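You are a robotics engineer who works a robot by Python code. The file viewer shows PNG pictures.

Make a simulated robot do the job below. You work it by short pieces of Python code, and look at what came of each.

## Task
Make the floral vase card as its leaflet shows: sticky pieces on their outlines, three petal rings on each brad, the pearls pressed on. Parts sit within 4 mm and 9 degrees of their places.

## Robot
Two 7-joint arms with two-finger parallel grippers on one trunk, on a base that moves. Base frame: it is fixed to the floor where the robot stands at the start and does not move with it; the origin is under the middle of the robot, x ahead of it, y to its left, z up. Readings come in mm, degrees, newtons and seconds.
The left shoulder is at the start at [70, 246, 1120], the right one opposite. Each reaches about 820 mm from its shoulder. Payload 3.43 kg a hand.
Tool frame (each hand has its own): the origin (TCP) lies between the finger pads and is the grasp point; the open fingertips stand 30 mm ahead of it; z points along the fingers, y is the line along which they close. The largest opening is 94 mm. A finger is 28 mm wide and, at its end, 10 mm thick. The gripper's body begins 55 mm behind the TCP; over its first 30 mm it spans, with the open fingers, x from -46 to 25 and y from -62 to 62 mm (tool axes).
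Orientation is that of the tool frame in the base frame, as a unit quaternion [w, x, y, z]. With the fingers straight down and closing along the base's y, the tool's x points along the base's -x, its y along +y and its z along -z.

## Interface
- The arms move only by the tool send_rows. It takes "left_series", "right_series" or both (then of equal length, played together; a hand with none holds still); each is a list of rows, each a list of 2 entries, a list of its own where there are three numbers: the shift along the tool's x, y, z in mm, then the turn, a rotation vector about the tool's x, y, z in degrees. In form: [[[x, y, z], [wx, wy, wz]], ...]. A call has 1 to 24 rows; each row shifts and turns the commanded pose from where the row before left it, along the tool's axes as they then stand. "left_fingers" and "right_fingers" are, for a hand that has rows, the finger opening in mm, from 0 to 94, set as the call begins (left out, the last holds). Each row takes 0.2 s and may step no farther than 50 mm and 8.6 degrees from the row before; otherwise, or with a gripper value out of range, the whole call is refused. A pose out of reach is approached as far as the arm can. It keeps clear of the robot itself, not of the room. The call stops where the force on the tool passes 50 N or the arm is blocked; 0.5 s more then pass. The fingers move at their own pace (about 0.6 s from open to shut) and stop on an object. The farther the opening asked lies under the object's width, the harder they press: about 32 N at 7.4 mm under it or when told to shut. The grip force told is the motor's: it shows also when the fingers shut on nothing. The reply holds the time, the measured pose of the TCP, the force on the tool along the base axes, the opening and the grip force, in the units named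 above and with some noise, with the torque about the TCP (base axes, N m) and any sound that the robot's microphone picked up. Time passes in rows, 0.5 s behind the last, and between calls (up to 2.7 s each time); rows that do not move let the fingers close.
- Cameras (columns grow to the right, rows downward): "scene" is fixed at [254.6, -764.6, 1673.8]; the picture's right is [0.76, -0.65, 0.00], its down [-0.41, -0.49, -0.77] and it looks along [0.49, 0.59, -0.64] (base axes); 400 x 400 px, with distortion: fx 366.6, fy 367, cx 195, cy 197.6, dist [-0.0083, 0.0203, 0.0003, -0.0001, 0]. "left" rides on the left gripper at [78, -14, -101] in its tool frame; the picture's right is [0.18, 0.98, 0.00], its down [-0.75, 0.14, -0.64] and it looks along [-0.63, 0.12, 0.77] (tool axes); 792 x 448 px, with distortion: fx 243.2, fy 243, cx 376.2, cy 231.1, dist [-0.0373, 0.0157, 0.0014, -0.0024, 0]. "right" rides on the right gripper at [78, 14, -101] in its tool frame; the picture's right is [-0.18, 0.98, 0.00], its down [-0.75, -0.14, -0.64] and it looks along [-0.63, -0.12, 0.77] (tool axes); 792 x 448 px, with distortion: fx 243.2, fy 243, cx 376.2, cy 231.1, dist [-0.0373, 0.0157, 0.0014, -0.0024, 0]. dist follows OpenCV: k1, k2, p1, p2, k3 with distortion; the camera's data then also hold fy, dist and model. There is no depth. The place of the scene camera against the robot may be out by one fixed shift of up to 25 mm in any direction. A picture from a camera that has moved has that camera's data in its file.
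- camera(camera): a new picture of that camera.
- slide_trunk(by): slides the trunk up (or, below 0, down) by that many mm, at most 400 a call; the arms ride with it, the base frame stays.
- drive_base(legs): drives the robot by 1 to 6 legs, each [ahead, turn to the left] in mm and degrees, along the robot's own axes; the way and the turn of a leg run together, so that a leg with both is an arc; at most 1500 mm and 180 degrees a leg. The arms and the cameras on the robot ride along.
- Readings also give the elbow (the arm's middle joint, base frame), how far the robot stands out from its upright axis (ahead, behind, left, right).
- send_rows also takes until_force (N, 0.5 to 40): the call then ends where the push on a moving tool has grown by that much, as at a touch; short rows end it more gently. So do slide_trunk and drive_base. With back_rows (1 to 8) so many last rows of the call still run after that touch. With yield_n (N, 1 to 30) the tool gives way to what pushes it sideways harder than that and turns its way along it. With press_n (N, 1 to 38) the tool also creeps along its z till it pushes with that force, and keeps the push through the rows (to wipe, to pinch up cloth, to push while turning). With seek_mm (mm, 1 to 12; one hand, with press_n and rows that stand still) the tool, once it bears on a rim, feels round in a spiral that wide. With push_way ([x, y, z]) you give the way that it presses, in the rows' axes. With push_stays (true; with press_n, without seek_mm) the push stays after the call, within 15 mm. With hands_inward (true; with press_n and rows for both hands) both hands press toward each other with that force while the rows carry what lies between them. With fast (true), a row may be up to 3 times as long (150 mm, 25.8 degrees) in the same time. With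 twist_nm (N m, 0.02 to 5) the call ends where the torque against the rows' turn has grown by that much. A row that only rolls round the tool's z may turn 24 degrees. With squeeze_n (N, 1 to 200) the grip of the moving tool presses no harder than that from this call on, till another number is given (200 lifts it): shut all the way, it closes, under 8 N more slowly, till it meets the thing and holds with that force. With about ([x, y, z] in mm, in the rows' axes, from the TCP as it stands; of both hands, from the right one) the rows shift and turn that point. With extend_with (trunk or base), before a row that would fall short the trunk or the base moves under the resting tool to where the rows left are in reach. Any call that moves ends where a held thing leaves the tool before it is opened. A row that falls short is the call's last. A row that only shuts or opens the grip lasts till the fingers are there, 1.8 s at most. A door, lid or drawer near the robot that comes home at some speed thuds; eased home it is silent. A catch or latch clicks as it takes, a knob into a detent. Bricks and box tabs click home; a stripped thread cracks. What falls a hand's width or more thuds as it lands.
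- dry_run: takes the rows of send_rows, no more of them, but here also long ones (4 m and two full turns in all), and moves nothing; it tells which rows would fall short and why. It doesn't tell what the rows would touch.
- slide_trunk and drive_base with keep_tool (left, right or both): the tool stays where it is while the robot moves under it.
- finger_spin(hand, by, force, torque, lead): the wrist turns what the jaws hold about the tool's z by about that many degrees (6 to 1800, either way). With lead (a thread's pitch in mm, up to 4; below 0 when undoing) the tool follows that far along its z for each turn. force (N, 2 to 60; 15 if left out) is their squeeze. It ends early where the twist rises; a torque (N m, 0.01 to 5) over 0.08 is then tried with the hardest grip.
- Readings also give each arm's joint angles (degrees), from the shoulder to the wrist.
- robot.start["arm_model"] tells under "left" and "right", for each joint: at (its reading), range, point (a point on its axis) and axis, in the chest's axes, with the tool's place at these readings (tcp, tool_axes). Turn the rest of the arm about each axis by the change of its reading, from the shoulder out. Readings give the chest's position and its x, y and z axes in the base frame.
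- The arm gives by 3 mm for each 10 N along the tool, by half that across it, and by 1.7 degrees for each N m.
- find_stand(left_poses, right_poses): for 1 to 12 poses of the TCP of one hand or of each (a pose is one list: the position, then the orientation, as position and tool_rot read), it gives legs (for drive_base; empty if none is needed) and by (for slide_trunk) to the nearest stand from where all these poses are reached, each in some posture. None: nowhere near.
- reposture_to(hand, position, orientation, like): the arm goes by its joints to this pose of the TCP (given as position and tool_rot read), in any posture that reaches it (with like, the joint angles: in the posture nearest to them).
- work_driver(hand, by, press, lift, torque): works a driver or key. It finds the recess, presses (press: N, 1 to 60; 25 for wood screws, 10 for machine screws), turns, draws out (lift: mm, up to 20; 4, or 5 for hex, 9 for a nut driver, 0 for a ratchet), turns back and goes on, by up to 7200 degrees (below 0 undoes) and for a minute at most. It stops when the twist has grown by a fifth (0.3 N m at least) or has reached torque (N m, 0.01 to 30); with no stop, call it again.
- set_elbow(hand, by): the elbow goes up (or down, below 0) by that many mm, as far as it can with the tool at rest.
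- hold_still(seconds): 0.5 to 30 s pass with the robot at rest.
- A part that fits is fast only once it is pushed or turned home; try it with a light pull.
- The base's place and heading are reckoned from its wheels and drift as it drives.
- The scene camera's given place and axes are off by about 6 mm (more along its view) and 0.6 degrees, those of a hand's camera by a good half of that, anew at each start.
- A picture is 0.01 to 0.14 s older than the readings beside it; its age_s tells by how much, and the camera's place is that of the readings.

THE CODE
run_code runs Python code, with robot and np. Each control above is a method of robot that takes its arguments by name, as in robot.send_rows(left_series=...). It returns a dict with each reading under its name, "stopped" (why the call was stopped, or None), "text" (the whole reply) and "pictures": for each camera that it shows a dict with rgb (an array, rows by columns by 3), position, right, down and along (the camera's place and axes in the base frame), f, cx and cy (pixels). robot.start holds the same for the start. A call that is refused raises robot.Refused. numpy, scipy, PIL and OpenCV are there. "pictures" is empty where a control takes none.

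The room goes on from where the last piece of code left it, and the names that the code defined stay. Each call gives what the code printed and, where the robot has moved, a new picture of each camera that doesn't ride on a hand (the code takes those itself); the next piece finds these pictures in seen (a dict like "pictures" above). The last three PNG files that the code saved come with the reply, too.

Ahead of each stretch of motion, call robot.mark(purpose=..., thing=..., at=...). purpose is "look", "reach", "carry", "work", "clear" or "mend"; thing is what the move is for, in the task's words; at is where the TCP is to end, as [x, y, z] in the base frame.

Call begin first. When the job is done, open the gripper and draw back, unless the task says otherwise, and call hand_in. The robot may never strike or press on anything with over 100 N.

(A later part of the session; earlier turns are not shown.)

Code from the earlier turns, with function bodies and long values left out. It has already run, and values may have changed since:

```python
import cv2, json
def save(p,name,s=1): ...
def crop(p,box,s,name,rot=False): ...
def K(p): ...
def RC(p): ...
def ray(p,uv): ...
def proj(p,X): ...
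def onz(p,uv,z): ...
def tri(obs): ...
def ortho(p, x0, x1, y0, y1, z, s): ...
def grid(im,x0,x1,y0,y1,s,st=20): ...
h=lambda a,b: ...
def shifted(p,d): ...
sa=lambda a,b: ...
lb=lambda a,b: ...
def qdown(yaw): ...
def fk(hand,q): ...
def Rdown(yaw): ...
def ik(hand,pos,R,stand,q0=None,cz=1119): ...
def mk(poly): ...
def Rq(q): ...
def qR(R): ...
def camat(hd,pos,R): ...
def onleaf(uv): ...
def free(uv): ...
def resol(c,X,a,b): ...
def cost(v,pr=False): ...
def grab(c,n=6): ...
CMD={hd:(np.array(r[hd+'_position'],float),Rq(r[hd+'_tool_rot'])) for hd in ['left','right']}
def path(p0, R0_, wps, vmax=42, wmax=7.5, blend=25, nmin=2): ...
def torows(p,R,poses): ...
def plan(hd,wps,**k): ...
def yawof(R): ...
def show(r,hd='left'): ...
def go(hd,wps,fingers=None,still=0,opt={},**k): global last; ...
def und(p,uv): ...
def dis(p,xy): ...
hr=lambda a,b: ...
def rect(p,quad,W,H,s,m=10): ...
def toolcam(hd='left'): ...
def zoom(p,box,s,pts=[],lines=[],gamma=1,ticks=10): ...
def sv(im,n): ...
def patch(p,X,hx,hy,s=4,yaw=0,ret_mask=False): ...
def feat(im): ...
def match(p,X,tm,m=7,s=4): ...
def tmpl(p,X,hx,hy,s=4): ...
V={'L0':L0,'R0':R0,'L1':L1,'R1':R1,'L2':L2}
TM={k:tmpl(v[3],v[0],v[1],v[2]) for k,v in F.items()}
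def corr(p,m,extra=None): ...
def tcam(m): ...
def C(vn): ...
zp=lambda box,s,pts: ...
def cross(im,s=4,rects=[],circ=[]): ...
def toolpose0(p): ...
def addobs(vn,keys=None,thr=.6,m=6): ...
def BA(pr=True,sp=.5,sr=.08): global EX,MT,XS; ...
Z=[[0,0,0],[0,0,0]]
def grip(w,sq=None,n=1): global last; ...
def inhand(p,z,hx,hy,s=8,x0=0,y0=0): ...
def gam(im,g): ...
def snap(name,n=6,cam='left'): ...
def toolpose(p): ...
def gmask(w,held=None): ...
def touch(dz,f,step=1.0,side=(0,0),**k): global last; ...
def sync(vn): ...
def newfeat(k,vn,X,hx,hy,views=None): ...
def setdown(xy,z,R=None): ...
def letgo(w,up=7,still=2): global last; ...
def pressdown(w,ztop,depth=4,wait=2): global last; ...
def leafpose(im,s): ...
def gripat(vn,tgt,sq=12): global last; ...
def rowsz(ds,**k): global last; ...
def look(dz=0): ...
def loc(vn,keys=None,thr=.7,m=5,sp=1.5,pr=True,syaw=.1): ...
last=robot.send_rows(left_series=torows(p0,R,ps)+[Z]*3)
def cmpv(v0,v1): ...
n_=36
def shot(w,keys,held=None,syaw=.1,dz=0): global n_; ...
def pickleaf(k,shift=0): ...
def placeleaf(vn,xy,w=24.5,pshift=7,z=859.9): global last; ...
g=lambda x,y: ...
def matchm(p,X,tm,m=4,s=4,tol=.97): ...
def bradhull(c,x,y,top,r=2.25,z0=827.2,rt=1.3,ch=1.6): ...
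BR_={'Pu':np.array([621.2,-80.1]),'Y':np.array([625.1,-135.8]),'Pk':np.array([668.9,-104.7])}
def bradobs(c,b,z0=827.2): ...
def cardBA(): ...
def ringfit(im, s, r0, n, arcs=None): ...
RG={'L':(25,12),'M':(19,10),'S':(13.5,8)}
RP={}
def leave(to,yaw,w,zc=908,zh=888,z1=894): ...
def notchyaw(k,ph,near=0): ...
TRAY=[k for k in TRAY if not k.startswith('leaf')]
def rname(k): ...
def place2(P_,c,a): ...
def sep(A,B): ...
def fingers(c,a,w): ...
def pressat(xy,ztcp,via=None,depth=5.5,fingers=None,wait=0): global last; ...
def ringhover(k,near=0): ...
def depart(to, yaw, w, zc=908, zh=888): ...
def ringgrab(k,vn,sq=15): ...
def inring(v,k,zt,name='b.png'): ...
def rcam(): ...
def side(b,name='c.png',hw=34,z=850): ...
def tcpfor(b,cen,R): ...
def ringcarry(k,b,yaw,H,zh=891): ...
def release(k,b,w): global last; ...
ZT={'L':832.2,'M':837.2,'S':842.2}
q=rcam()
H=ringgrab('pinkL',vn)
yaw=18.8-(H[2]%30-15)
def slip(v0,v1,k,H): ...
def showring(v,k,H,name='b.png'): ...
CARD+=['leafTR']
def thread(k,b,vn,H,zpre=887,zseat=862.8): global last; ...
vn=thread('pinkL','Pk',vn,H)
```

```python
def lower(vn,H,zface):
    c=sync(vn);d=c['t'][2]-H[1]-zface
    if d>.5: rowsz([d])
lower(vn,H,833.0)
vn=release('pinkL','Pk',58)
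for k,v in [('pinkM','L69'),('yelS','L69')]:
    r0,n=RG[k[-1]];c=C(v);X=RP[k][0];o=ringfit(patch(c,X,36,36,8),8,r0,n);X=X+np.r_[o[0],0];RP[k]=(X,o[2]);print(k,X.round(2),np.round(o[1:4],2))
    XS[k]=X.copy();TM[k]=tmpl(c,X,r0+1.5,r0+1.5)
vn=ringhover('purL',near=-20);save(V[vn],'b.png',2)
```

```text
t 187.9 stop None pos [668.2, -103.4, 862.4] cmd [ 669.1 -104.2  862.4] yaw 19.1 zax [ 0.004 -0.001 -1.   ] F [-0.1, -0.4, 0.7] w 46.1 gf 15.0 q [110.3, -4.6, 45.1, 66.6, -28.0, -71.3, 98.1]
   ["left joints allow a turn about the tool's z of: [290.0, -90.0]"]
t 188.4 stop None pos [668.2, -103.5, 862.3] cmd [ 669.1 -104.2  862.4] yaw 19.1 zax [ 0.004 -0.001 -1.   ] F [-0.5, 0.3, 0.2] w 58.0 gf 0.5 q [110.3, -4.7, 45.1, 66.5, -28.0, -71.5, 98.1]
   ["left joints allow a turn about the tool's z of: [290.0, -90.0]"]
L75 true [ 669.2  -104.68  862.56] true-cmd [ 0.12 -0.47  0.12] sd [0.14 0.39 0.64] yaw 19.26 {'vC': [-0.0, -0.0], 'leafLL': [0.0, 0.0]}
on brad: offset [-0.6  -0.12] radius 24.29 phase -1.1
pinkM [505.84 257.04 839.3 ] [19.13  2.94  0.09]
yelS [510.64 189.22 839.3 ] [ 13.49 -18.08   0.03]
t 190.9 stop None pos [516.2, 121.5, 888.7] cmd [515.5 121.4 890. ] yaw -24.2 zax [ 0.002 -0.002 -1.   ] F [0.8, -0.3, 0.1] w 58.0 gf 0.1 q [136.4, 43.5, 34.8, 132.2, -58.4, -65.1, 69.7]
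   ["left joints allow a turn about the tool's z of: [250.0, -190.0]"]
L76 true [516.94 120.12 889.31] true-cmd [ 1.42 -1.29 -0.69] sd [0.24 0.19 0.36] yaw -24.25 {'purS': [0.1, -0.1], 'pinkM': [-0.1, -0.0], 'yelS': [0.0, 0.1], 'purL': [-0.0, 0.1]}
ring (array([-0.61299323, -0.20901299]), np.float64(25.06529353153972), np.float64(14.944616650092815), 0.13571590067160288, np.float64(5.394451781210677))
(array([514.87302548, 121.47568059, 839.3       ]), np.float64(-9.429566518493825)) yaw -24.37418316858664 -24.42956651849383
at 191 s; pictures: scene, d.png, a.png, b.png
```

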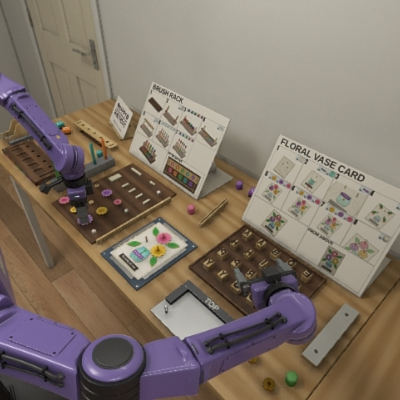

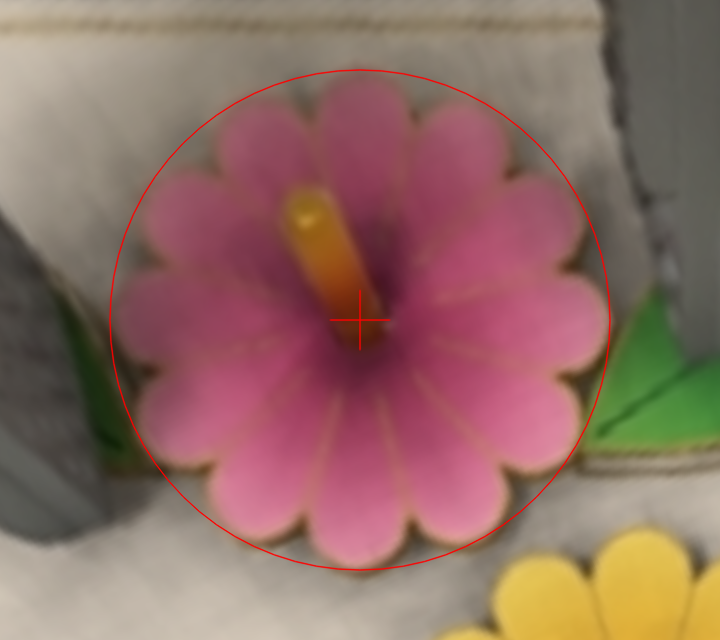

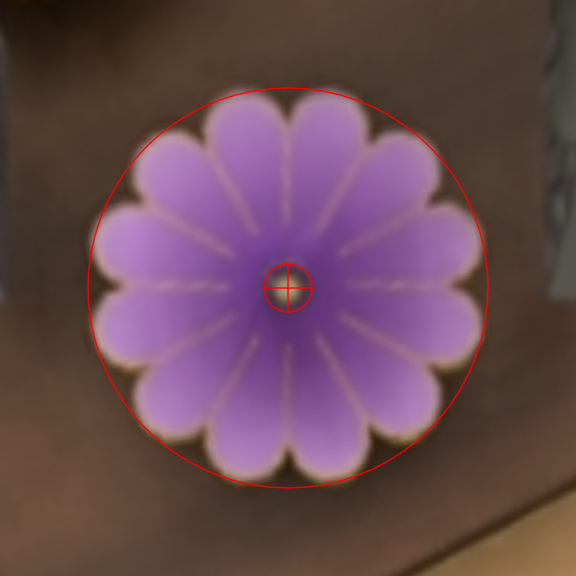

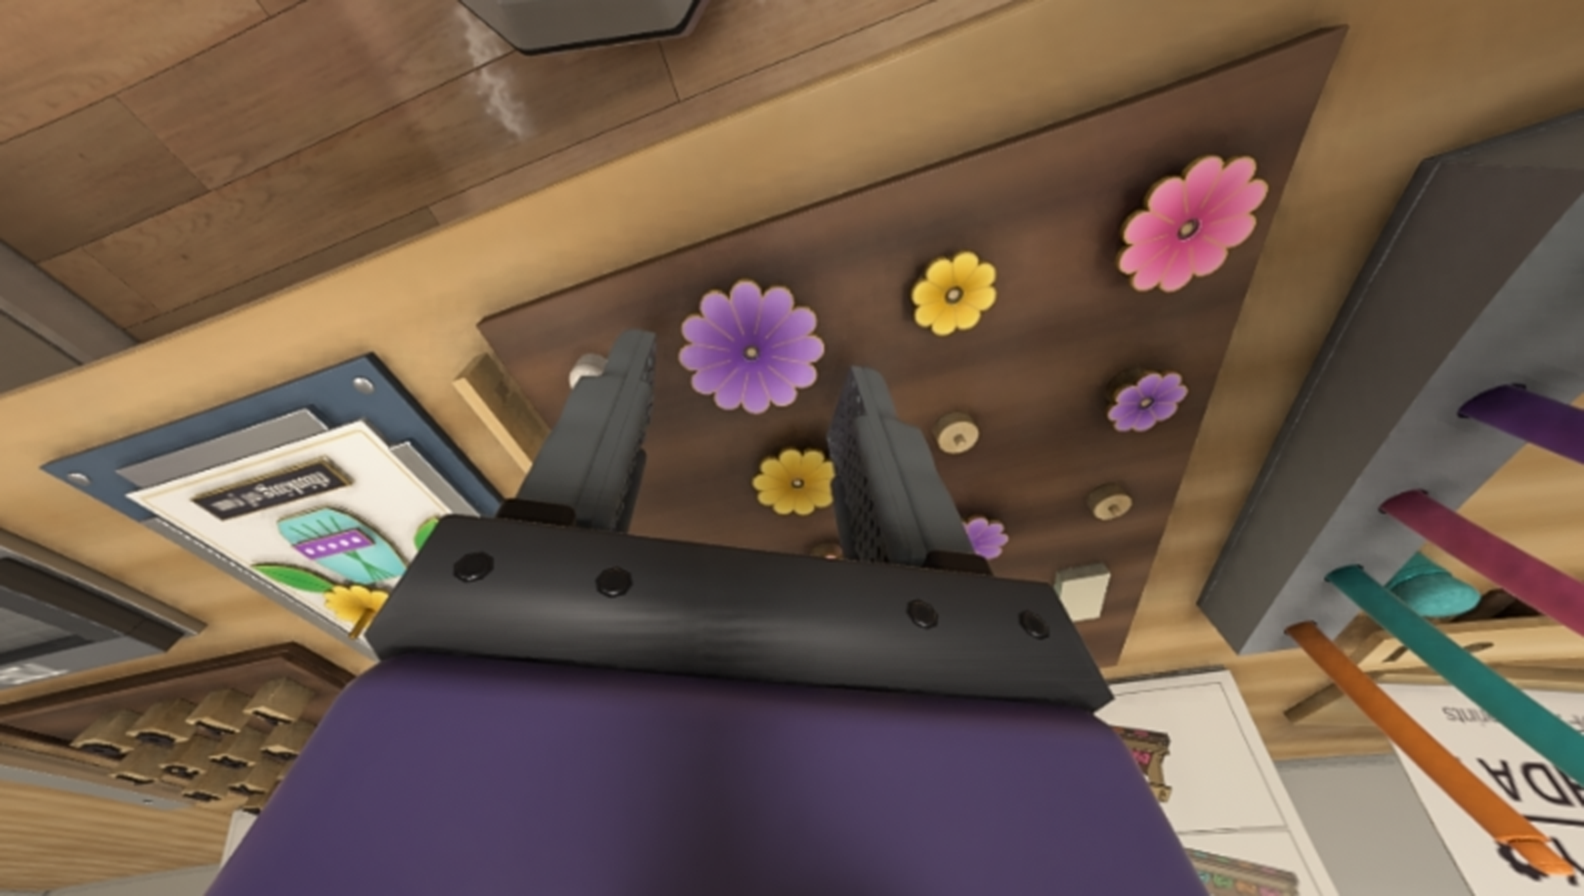

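```python
def addpost(k,vn):
    X=RP[k][0].copy();X[2]=834.3;XS['p'+k]=X;TM['p'+k]=tmpl(C(vn),X,11,11);TRAY.append('p'+k)
addpost('pinkL',vn);addpost('yelL',vn)
XS['purL']=RP['purL'][0].copy();TM['purL']=tmpl(C(vn),XS['purL'],26,26)
H=ringgrab('purL',vn);vg='L%d'%n_
assert 45<last['left_gripper_width']<50
vn=ringcarry('purL','Pu',-45.2,H,zh=889)
s_=slip(vg,vn,'purL',H);showring(vn,'purL',H)
```

```text
t 191.8 stop None pos [514.6, 122.9, 868.3] cmd [514.9 121.5 868.5] yaw -24.2 zax [ 0.  0. -1.] F [-0.4, 0.7, -0.3] w 58.0 gf 0.0 q [133.7, 42.2, 33.3, 132.0, -62.8, -61.9, 70.8]
   ["left joints allow a turn about the tool's z of: [250.0, -190.0]"]
L77 true [514.54 122.23 868.27] true-cmd [-0.34  0.76 -0.23] sd [0.28 0.26 0.42] yaw -24.19 {'purS': [0.1, -0.1], 'pinkM': [-0.0, -0.0], 'yelS': [-0.1, 0.1], 'pyelL': [0.1, -0.0]}
t 193.2 stop None pos [514.9, 122.6, 868.1] cmd [514.9 121.5 868.5] yaw -24.6 zax [ 0.002 -0.002 -1.   ] F [-0.2, -0.5, -0.5] w 47.0 gf 16.0 q [133.6, 42.1, 33.4, 131.9, -62.8, -61.9, 70.4]
   ["left joints allow a turn about the tool's z of: [250.0, -190.0]"]
L78 true [514.91 121.89 868.19] true-cmd [ 0.04  0.41 -0.31] sd [0.28 0.26 0.42] yaw -24.55 {'purS': [0.0, -0.0], 'pinkM': [0.0, 0.0], 'yelS': [-0.0, 0.0], 'pyelL': [-0.1, -0.0]}
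in hand: centre (tool x,y) [-0.36 -0.13] z 28.89 radius 25.23 phase -14.4 res 0.13
t 195.3 stop None pos [619.6, -77.8, 889.2] cmd [620.7 -79.1 889. ] yaw -45.2 zax [ 0.003 -0.008 -1.   ] F [-0.5, 0.2, 0.3] w 47.0 gf 16.0 q [113.5, 8.1, 55.4, 86.2, -40.9, -74.3, 47.5]
   ["left joints allow a turn about the tool's z of: [240.0, -150.0]"]
L79 true [619.74 -79.29 889.53] true-cmd [-0.92 -0.17  0.53] sd [0.16 0.2  0.29] yaw -45.16 {'kBR': [-0.0, 0.0], 'banC': [0.2, -0.0], 'bandC': [0.2, 0.2], 'vB': [-0.0, -0.1], 'kTL': [0.1, 0.2], 'leafLL': [-0.4, -0.2]}
slip (tool x,y) 0.125 0.125 ncc 0.72
at 195 s; pictures: scene, c.png, a.png, b.png
```

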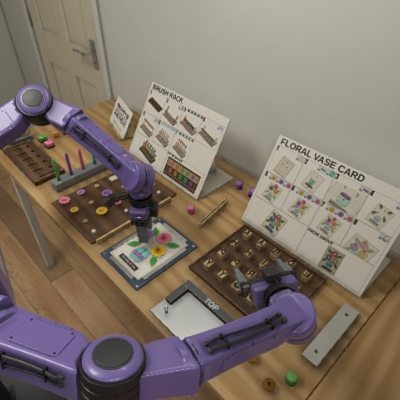

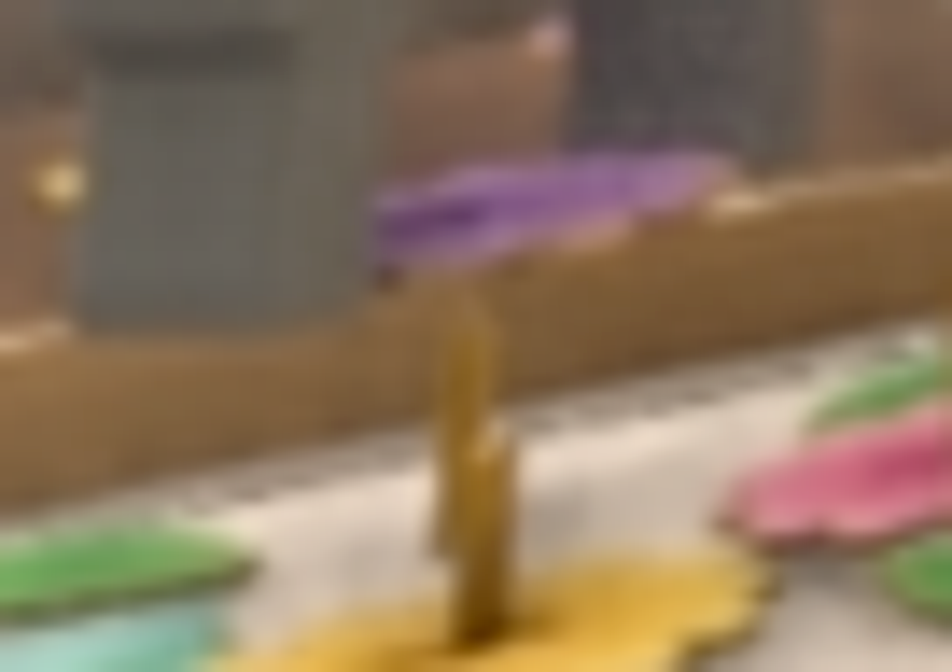

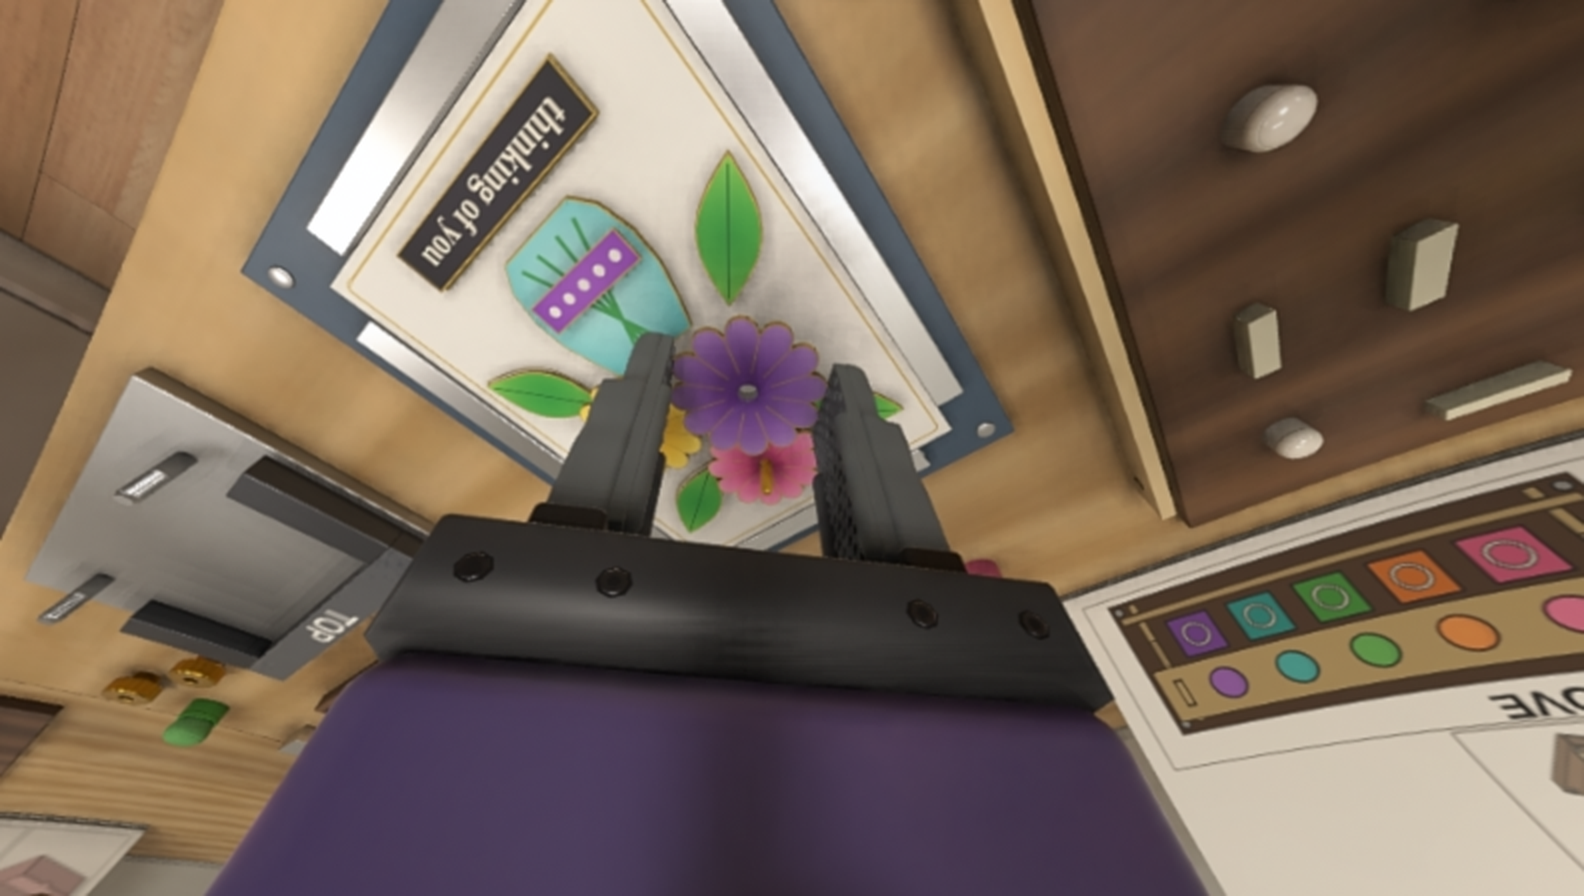

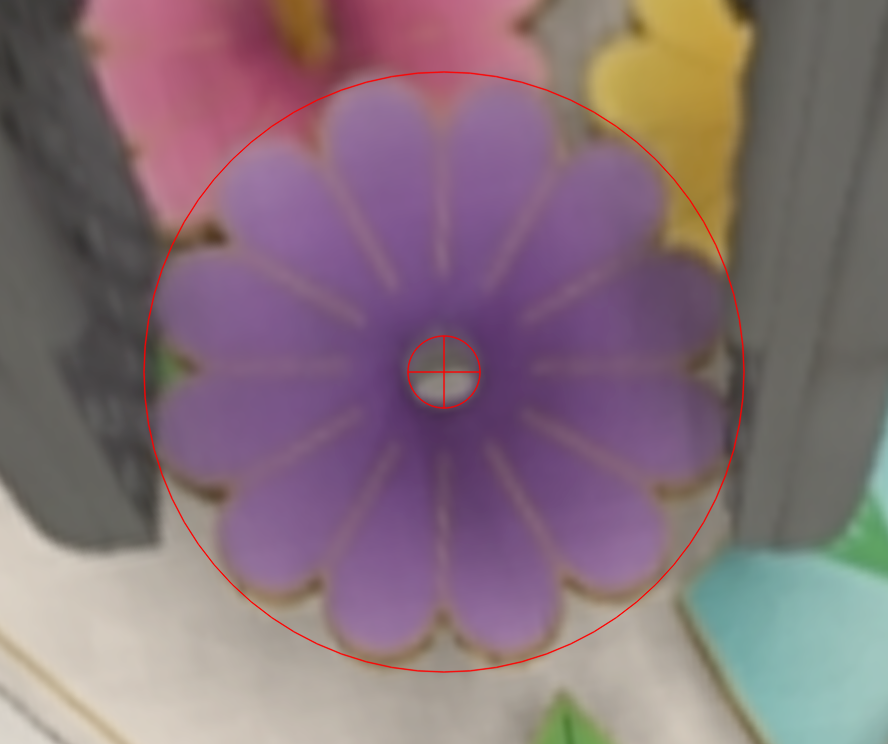

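```python
def thread(k,b,vn,H,zpre=887,zseat=862.8,lim=1.3):
    global last
    r0,n=RG[k[-1]]
    c=sync(vn);R=CMD['left'][1];xy=tcpfor(BR_[b],H[0],c['R']);e=xy-c['t'][:2];print('miss',e.round(2))
    if np.linalg.norm(e)>lim or c['t'][2]-zpre>4:
        go('left',[(np.r_[xy,zpre],None)],nmin=2)
        vn=shot(2*r0-2,CARD,(r0+3,r0),syaw=.5);c=sync(vn);xy=tcpfor(BR_[b],H[0],c['R']);e=xy-c['t'][:2];print('miss',e.round(2))
    p=CMD['left'][0];assert np.linalg.norm(e)<1.6
    zs=list(np.arange(p[2]-1.2,881,-1.5));zs+=list(np.linspace(zs[-1],zseat,max(2,int(np.ceil((zs[-1]-zseat)/3.5))+1))[1:])
    ps=([(np.r_[xy,p[2]-.3],R)] if np.linalg.norm(e)>.3 else [])+[(np.r_[xy,z],R) for z in zs]
    last=robot.send_rows(left_series=torows(p,R,ps),until_force=3);CMD['left']=ps[-1]
    if last['stopped']: CMD['left']=(np.r_[xy,last['left_position'][2]],R)
    show(last)
    vn=shot(2*r0-2,CARD,(r0+3,r0),syaw=.5);c=C(vn);print('hole-brad',((c['t']+c['R']@np.r_[H[0],H[1]])[:2]-BR_[b]).round(2),'ring face z %.1f'%(c['t'][2]-H[1]))
    showring(vn,k,H);side(BR_[b],z=842)
    return vn
vn=thread('purL','Pu',vn,H,zseat=862.9)
```

```text
miss [0.92 0.17]
t 198.2 stop None pos [619.4, -77.9, 863.0] cmd [620.7 -79.1 862.9] yaw -44.9 zax [ 0.005 -0.004 -1.   ] F [-0.1, 0.0, 0.3] w 47.0 gf 15.6 q [110.4, 7.3, 54.4, 85.2, -44.0, -71.8, 47.3]
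   ["left joints allow a turn about the tool's z of: [240.0, -160.0]"]
L80 true [620.8  -79.37 862.45] true-cmd [ 0.14 -0.25 -0.45] sd [0.12 0.26 0.39] yaw -45.06 {'kBR': [-0.2, 0.1], 'banC': [0.2, -0.1], 'bandC': [0.3, 0.1], 'vB': [0.0, -0.1], 'leafLL': [-0.3, -0.0]}
hole-brad [ 0.25 -0.35] ring face z 833.6
at 198 s; pictures: scene, b.png, c.png
```

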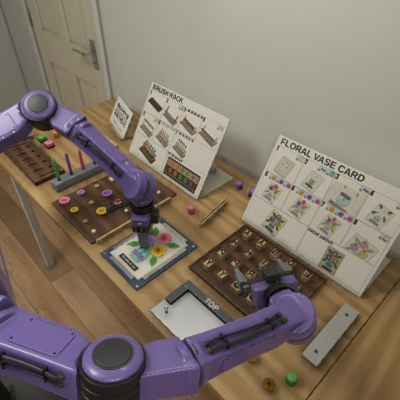

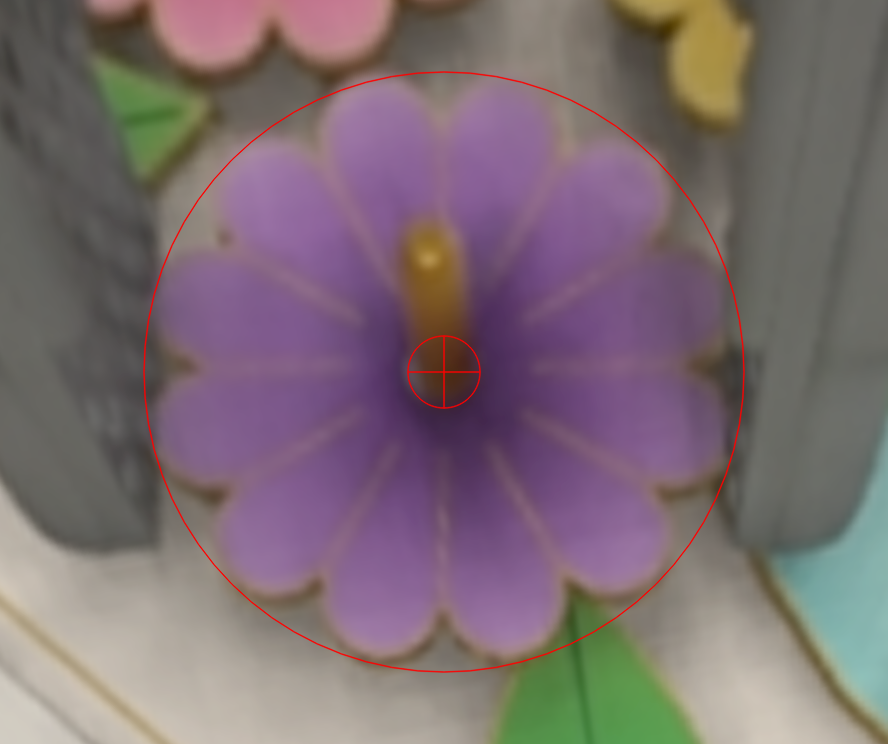

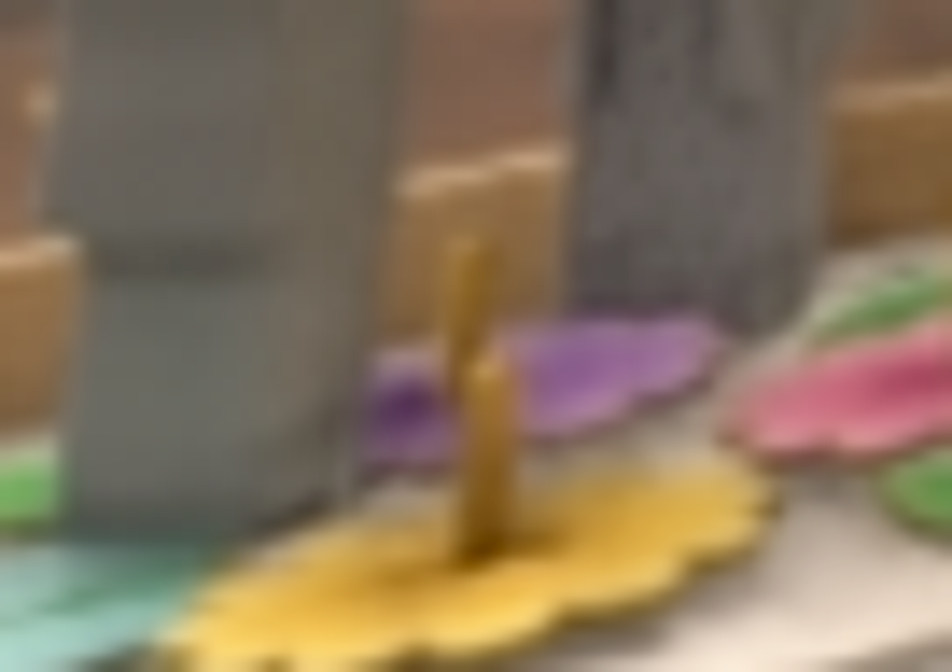

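```python
sync(vn); vn=release('purL','Pu',54); save(V[vn],'a.png',2); side(BR_['Pu'],z=842,hw=60);
```

```text
t 198.7 stop None pos [620.5, -78.0, 862.5] cmd [620.8 -79.4 862.5] yaw -44.9 zax [ 0.005 -0.004 -1.   ] F [0.2, -0.8, -0.3] w 54.0 gf 0.1 q [110.4, 7.4, 54.3, 85.4, -44.1, -71.7, 47.4]
   ["left joints allow a turn about the tool's z of: [240.0, -160.0]"]
L81 true [620.15 -78.95 862.05] true-cmd [-0.65  0.42 -0.4 ] sd [0.12 0.25 0.38] yaw -45.08 {'kBR': [-0.2, 0.1], 'banC': [0.2, -0.1], 'bandC': [0.2, 0.1], 'vB': [0.0, -0.1], 'leafLL': [-0.3, -0.0]}
on brad: offset [ 0.21 -0.39] radius 24.78 phase -4.1
at 199 s; pictures: scene, d.png, a.png, c.png
```

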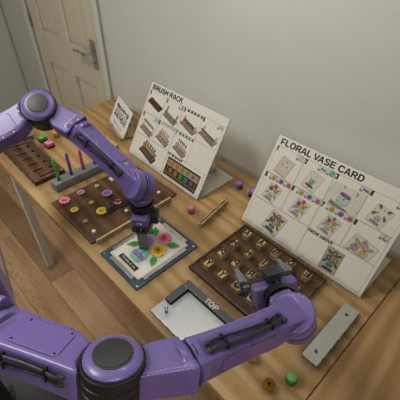

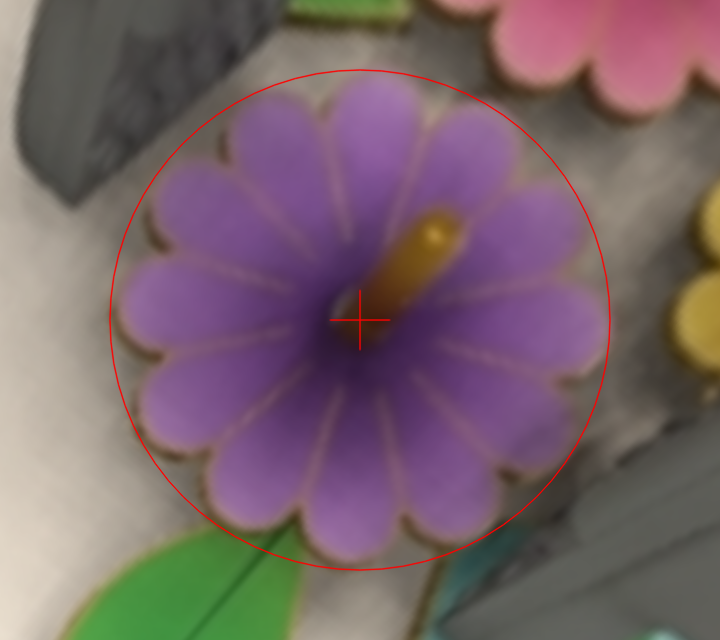

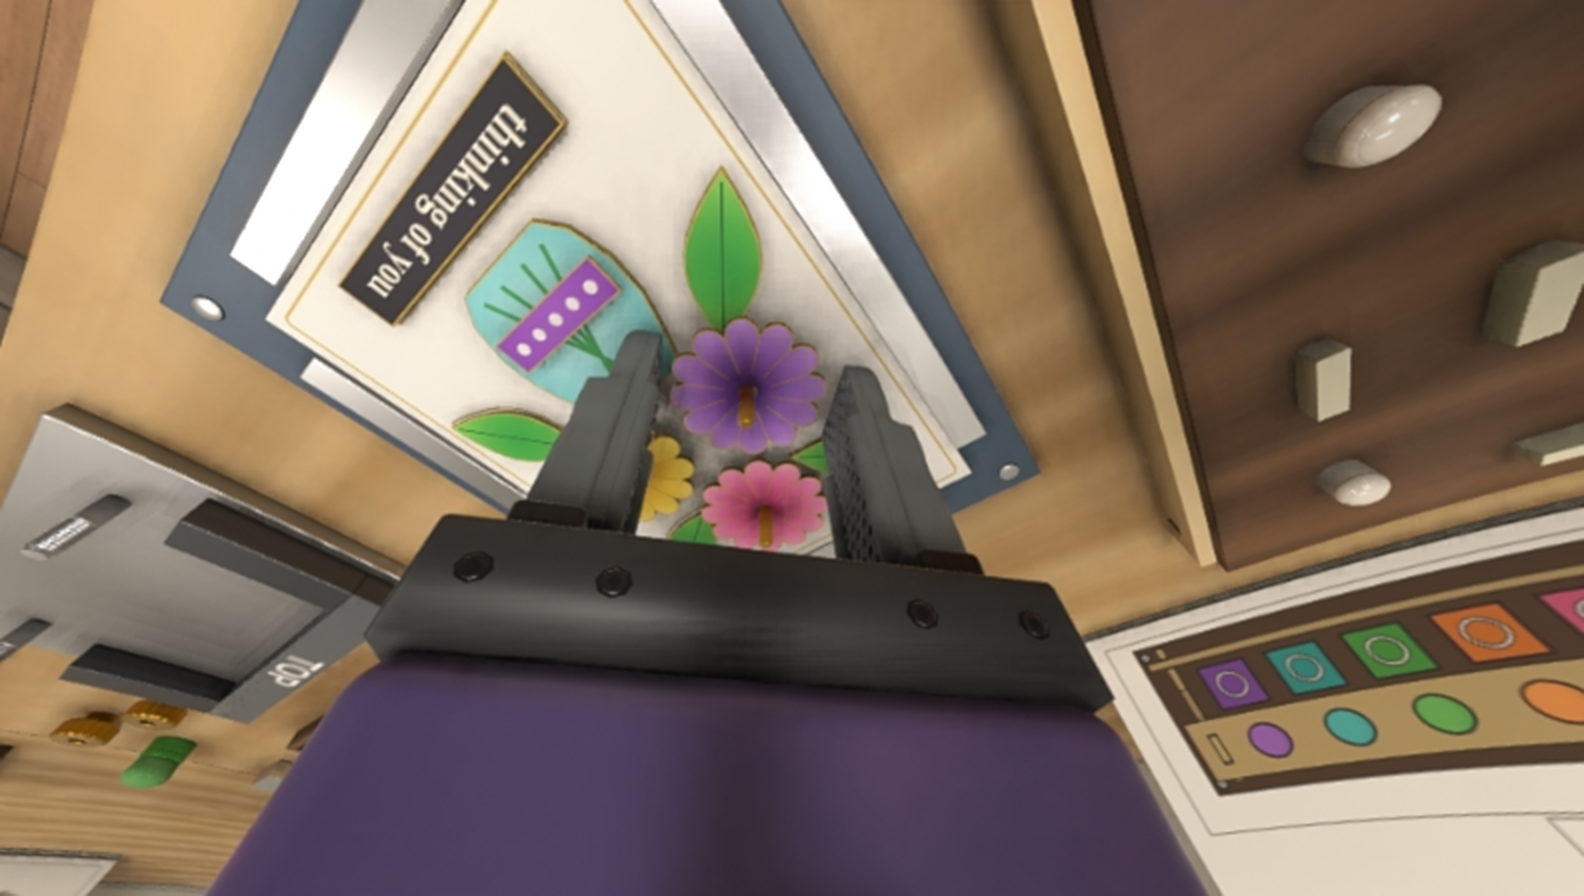

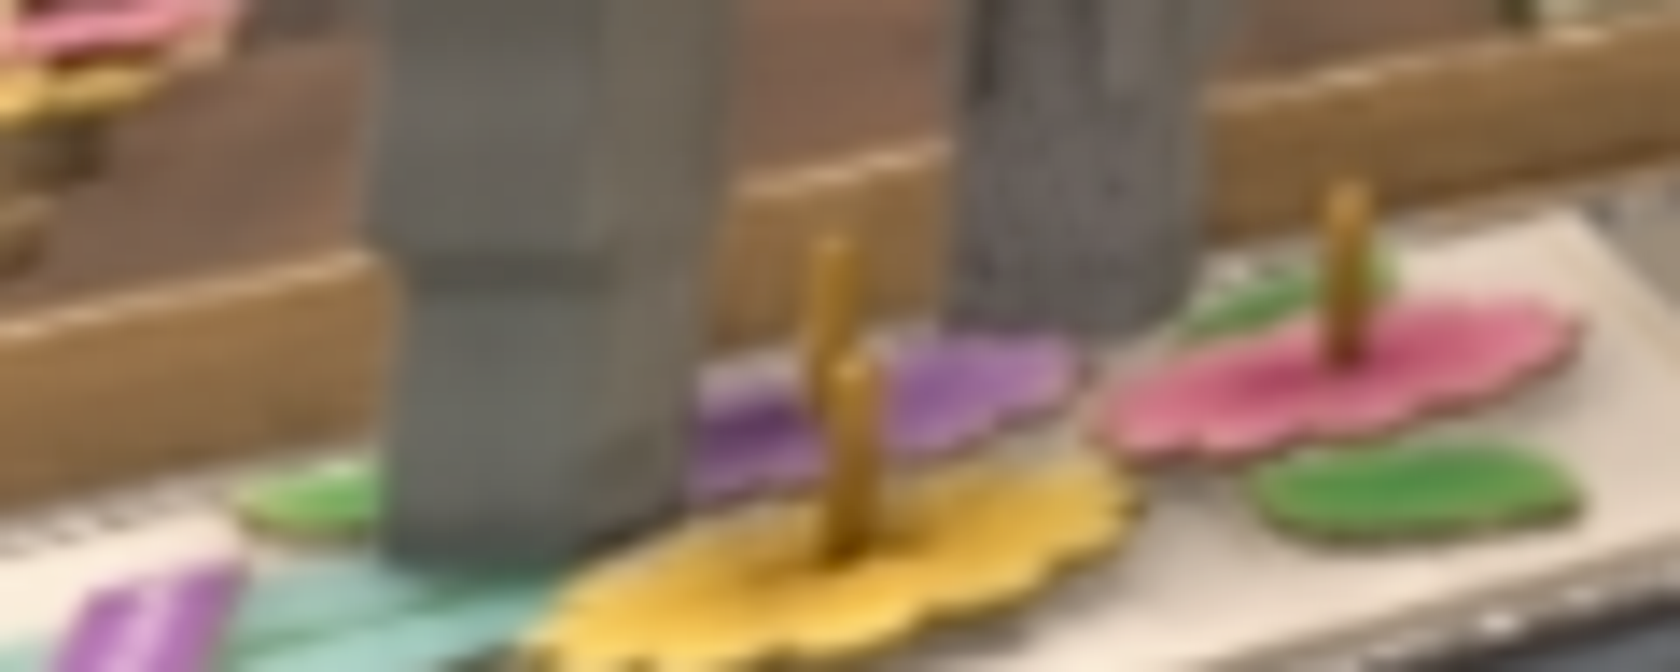

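```python
q=rcam(); save(q,'a.png',2)
```

```text
at 199 s; pictures: a.png
```

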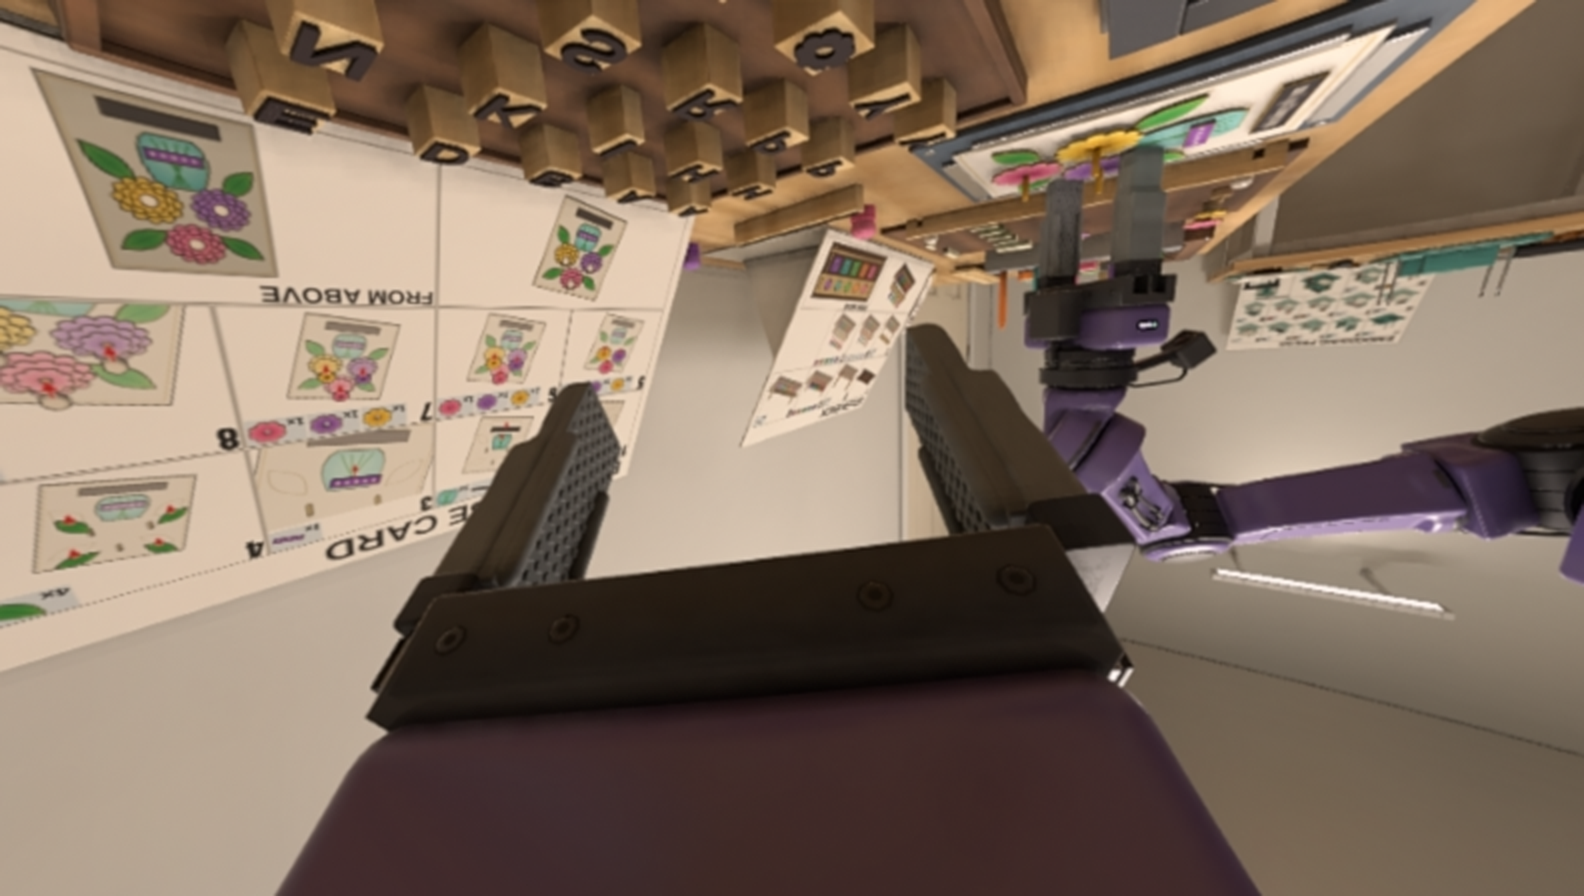

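```python
sync(vn); vn=ringhover('yelM',0); save(V[vn],'b.png',2)
```

```text
t 199.8 stop None pos [619.3, -78.8, 891.7] cmd [620.2 -79.  892. ] yaw -44.9 zax [ 0.005 -0.004 -1.   ] F [-0.4, 0.1, 0.0] w 54.0 gf 0.0 q [113.9, 8.1, 55.3, 86.2, -40.5, -74.4, 47.4]
   ["left joints allow a turn about the tool's z of: [240.0, -150.0]"]
t 201.9 stop None pos [580.9, 126.9, 890.3] cmd [579.  125.6 890. ] yaw 0.8 zax [ 0.002  0.002 -1.   ] F [-0.3, 0.6, 0.5] w 46.0 gf 0.1 q [135.4, 37.1, 31.9, 119.3, -50.3, -62.1, 81.4]
   ["left joints allow a turn about the tool's z of: [270.0, -160.0]"]
L82 true [580.51 125.16 890.29] true-cmd [ 1.53 -0.47  0.29] sd [0.18 0.17 0.26] yaw 0.78 {'pinkS': [0.0, 0.0], 'purS': [-0.0, 0.1], 'yelM': [-0.0, -0.1], 'pinkM': [0.1, 0.0], 'yelS': [-0.1, 0.1], 'ppinkL': [0.1, -0.1], 'pyelL': [-0.1, -0.0]}
ring (array([0.05305965, 0.27047618]), np.float64(18.968381600907023), np.float64(0.21507431217762374), 0.07920957244716131, np.float64(5.138193588671732))
(array([579.03222864, 125.90802498, 839.3       ]), np.float64(1.0710520117260138)) yaw 0.8559776995483901 1.0710520117260103
at 202 s; pictures: scene, a.png, b.png
```

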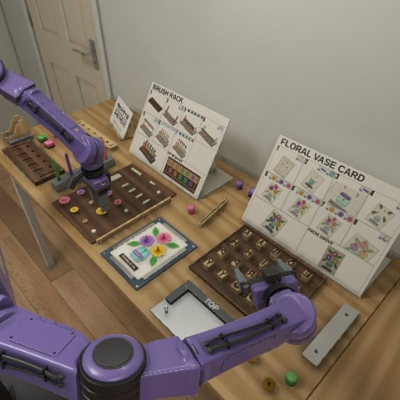

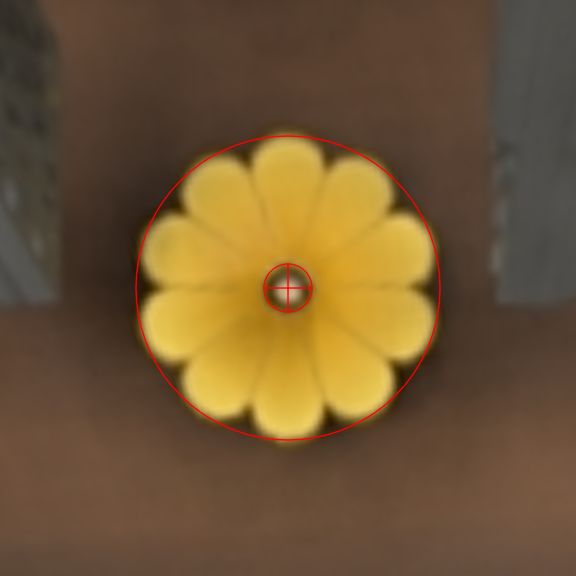

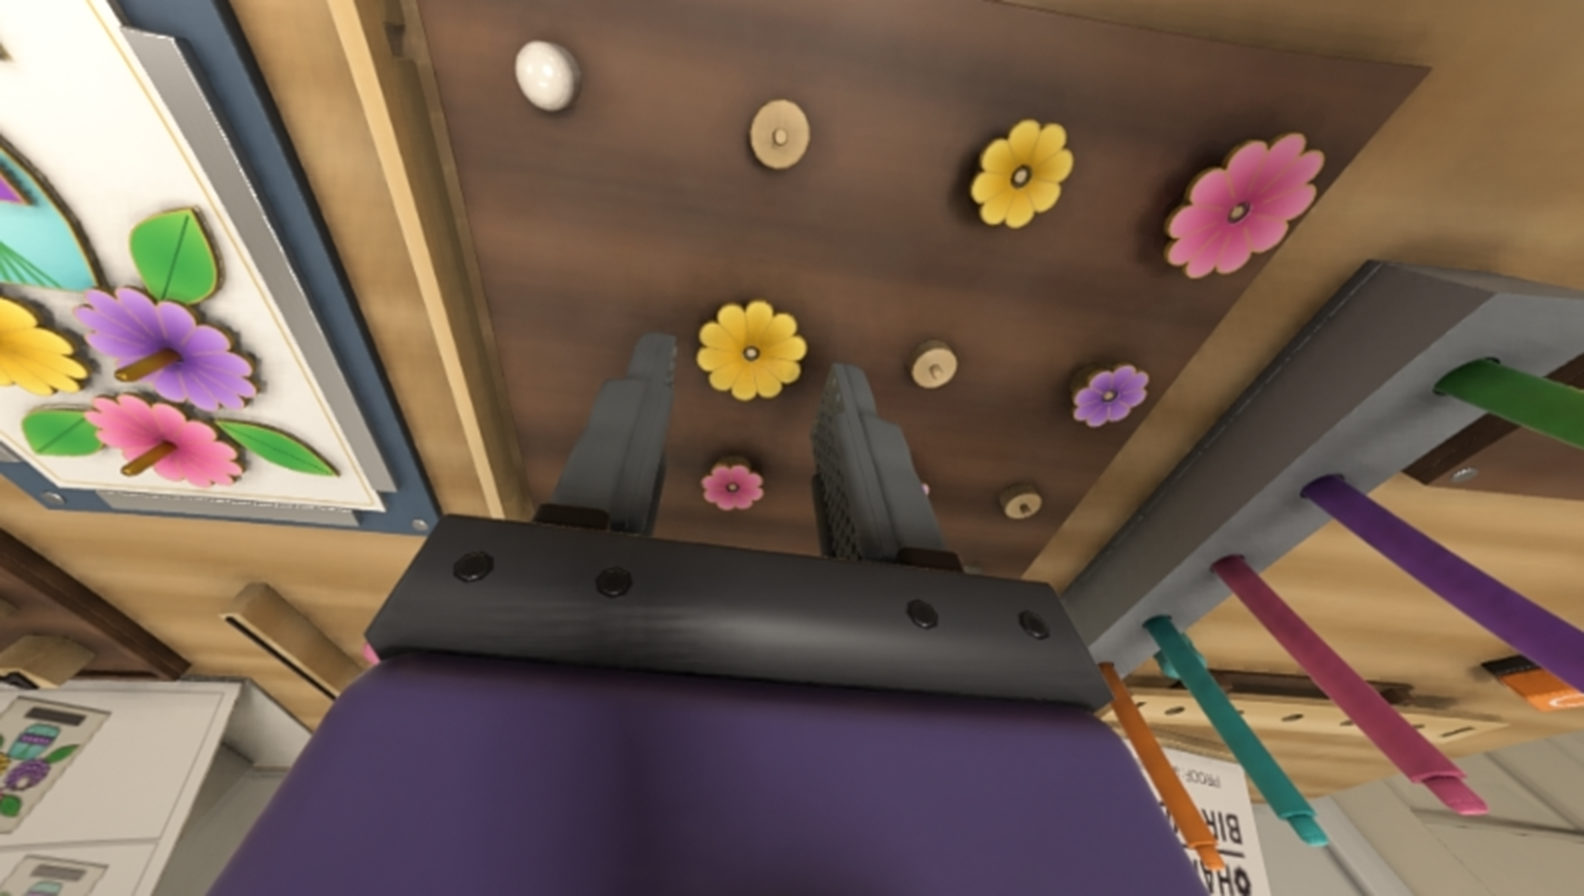

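```python
addpost('purL',vn); vh_yelM=vn
k='yelM';H=ringgrab(k,vn); vg='L%d'%n_; save(V[vg],'a.png',2)
```

```text
t 202.9 stop None pos [578.6, 127.9, 867.3] cmd [579.  125.9 868.5] yaw 1.0 zax [ 0.006 -0.002 -1.   ] F [-0.2, 0.1, 0.0] w 46.0 gf 0.1 q [132.4, 36.6, 31.2, 119.1, -54.2, -59.0, 82.5]
   ["left joints allow a turn about the tool's z of: [270.0, -160.0]"]
L83 true [578.95 127.13 868.17] true-cmd [-0.08  1.22 -0.33] sd [0.12 0.13 0.25] yaw 1.14 {'purS': [0.1, -0.0], 'yelM': [-0.1, -0.1], 'pinkM': [0.1, -0.0], 'yelS': [-0.1, 0.1], 'pyelL': [0.0, -0.2], 'ppurL': [-0.0, 0.1]}
t 203.8 stop None pos [577.3, 126.6, 869.0] cmd [579.  125.9 868.5] yaw 1.0 zax [ 0.006 -0.002 -1.   ] F [-0.5, 0.3, -0.4] w 34.6 gf 12.0 q [132.5, 36.4, 31.3, 119.2, -54.0, -59.0, 82.7]
   ["left joints allow a turn about the tool's z of: [270.0, -160.0]"]
L84 true [578.14 125.46 868.92] true-cmd [-0.89 -0.45  0.42] sd [0.13 0.15 0.29] yaw 1.17 {'purS': [0.0, -0.0], 'pinkM': [0.2, -0.1], 'yelS': [-0.1, 0.1], 'ppinkL': [0.1, -0.1], 'pyelL': [-0.0, -0.1], 'ppurL': [-0.1, 0.1]}
in hand: centre (tool x,y) [-0.35  0.01] z 29.62 radius 18.89 phase -0.0 res 0.10
at 204 s; pictures: scene, b.png, a.png
```

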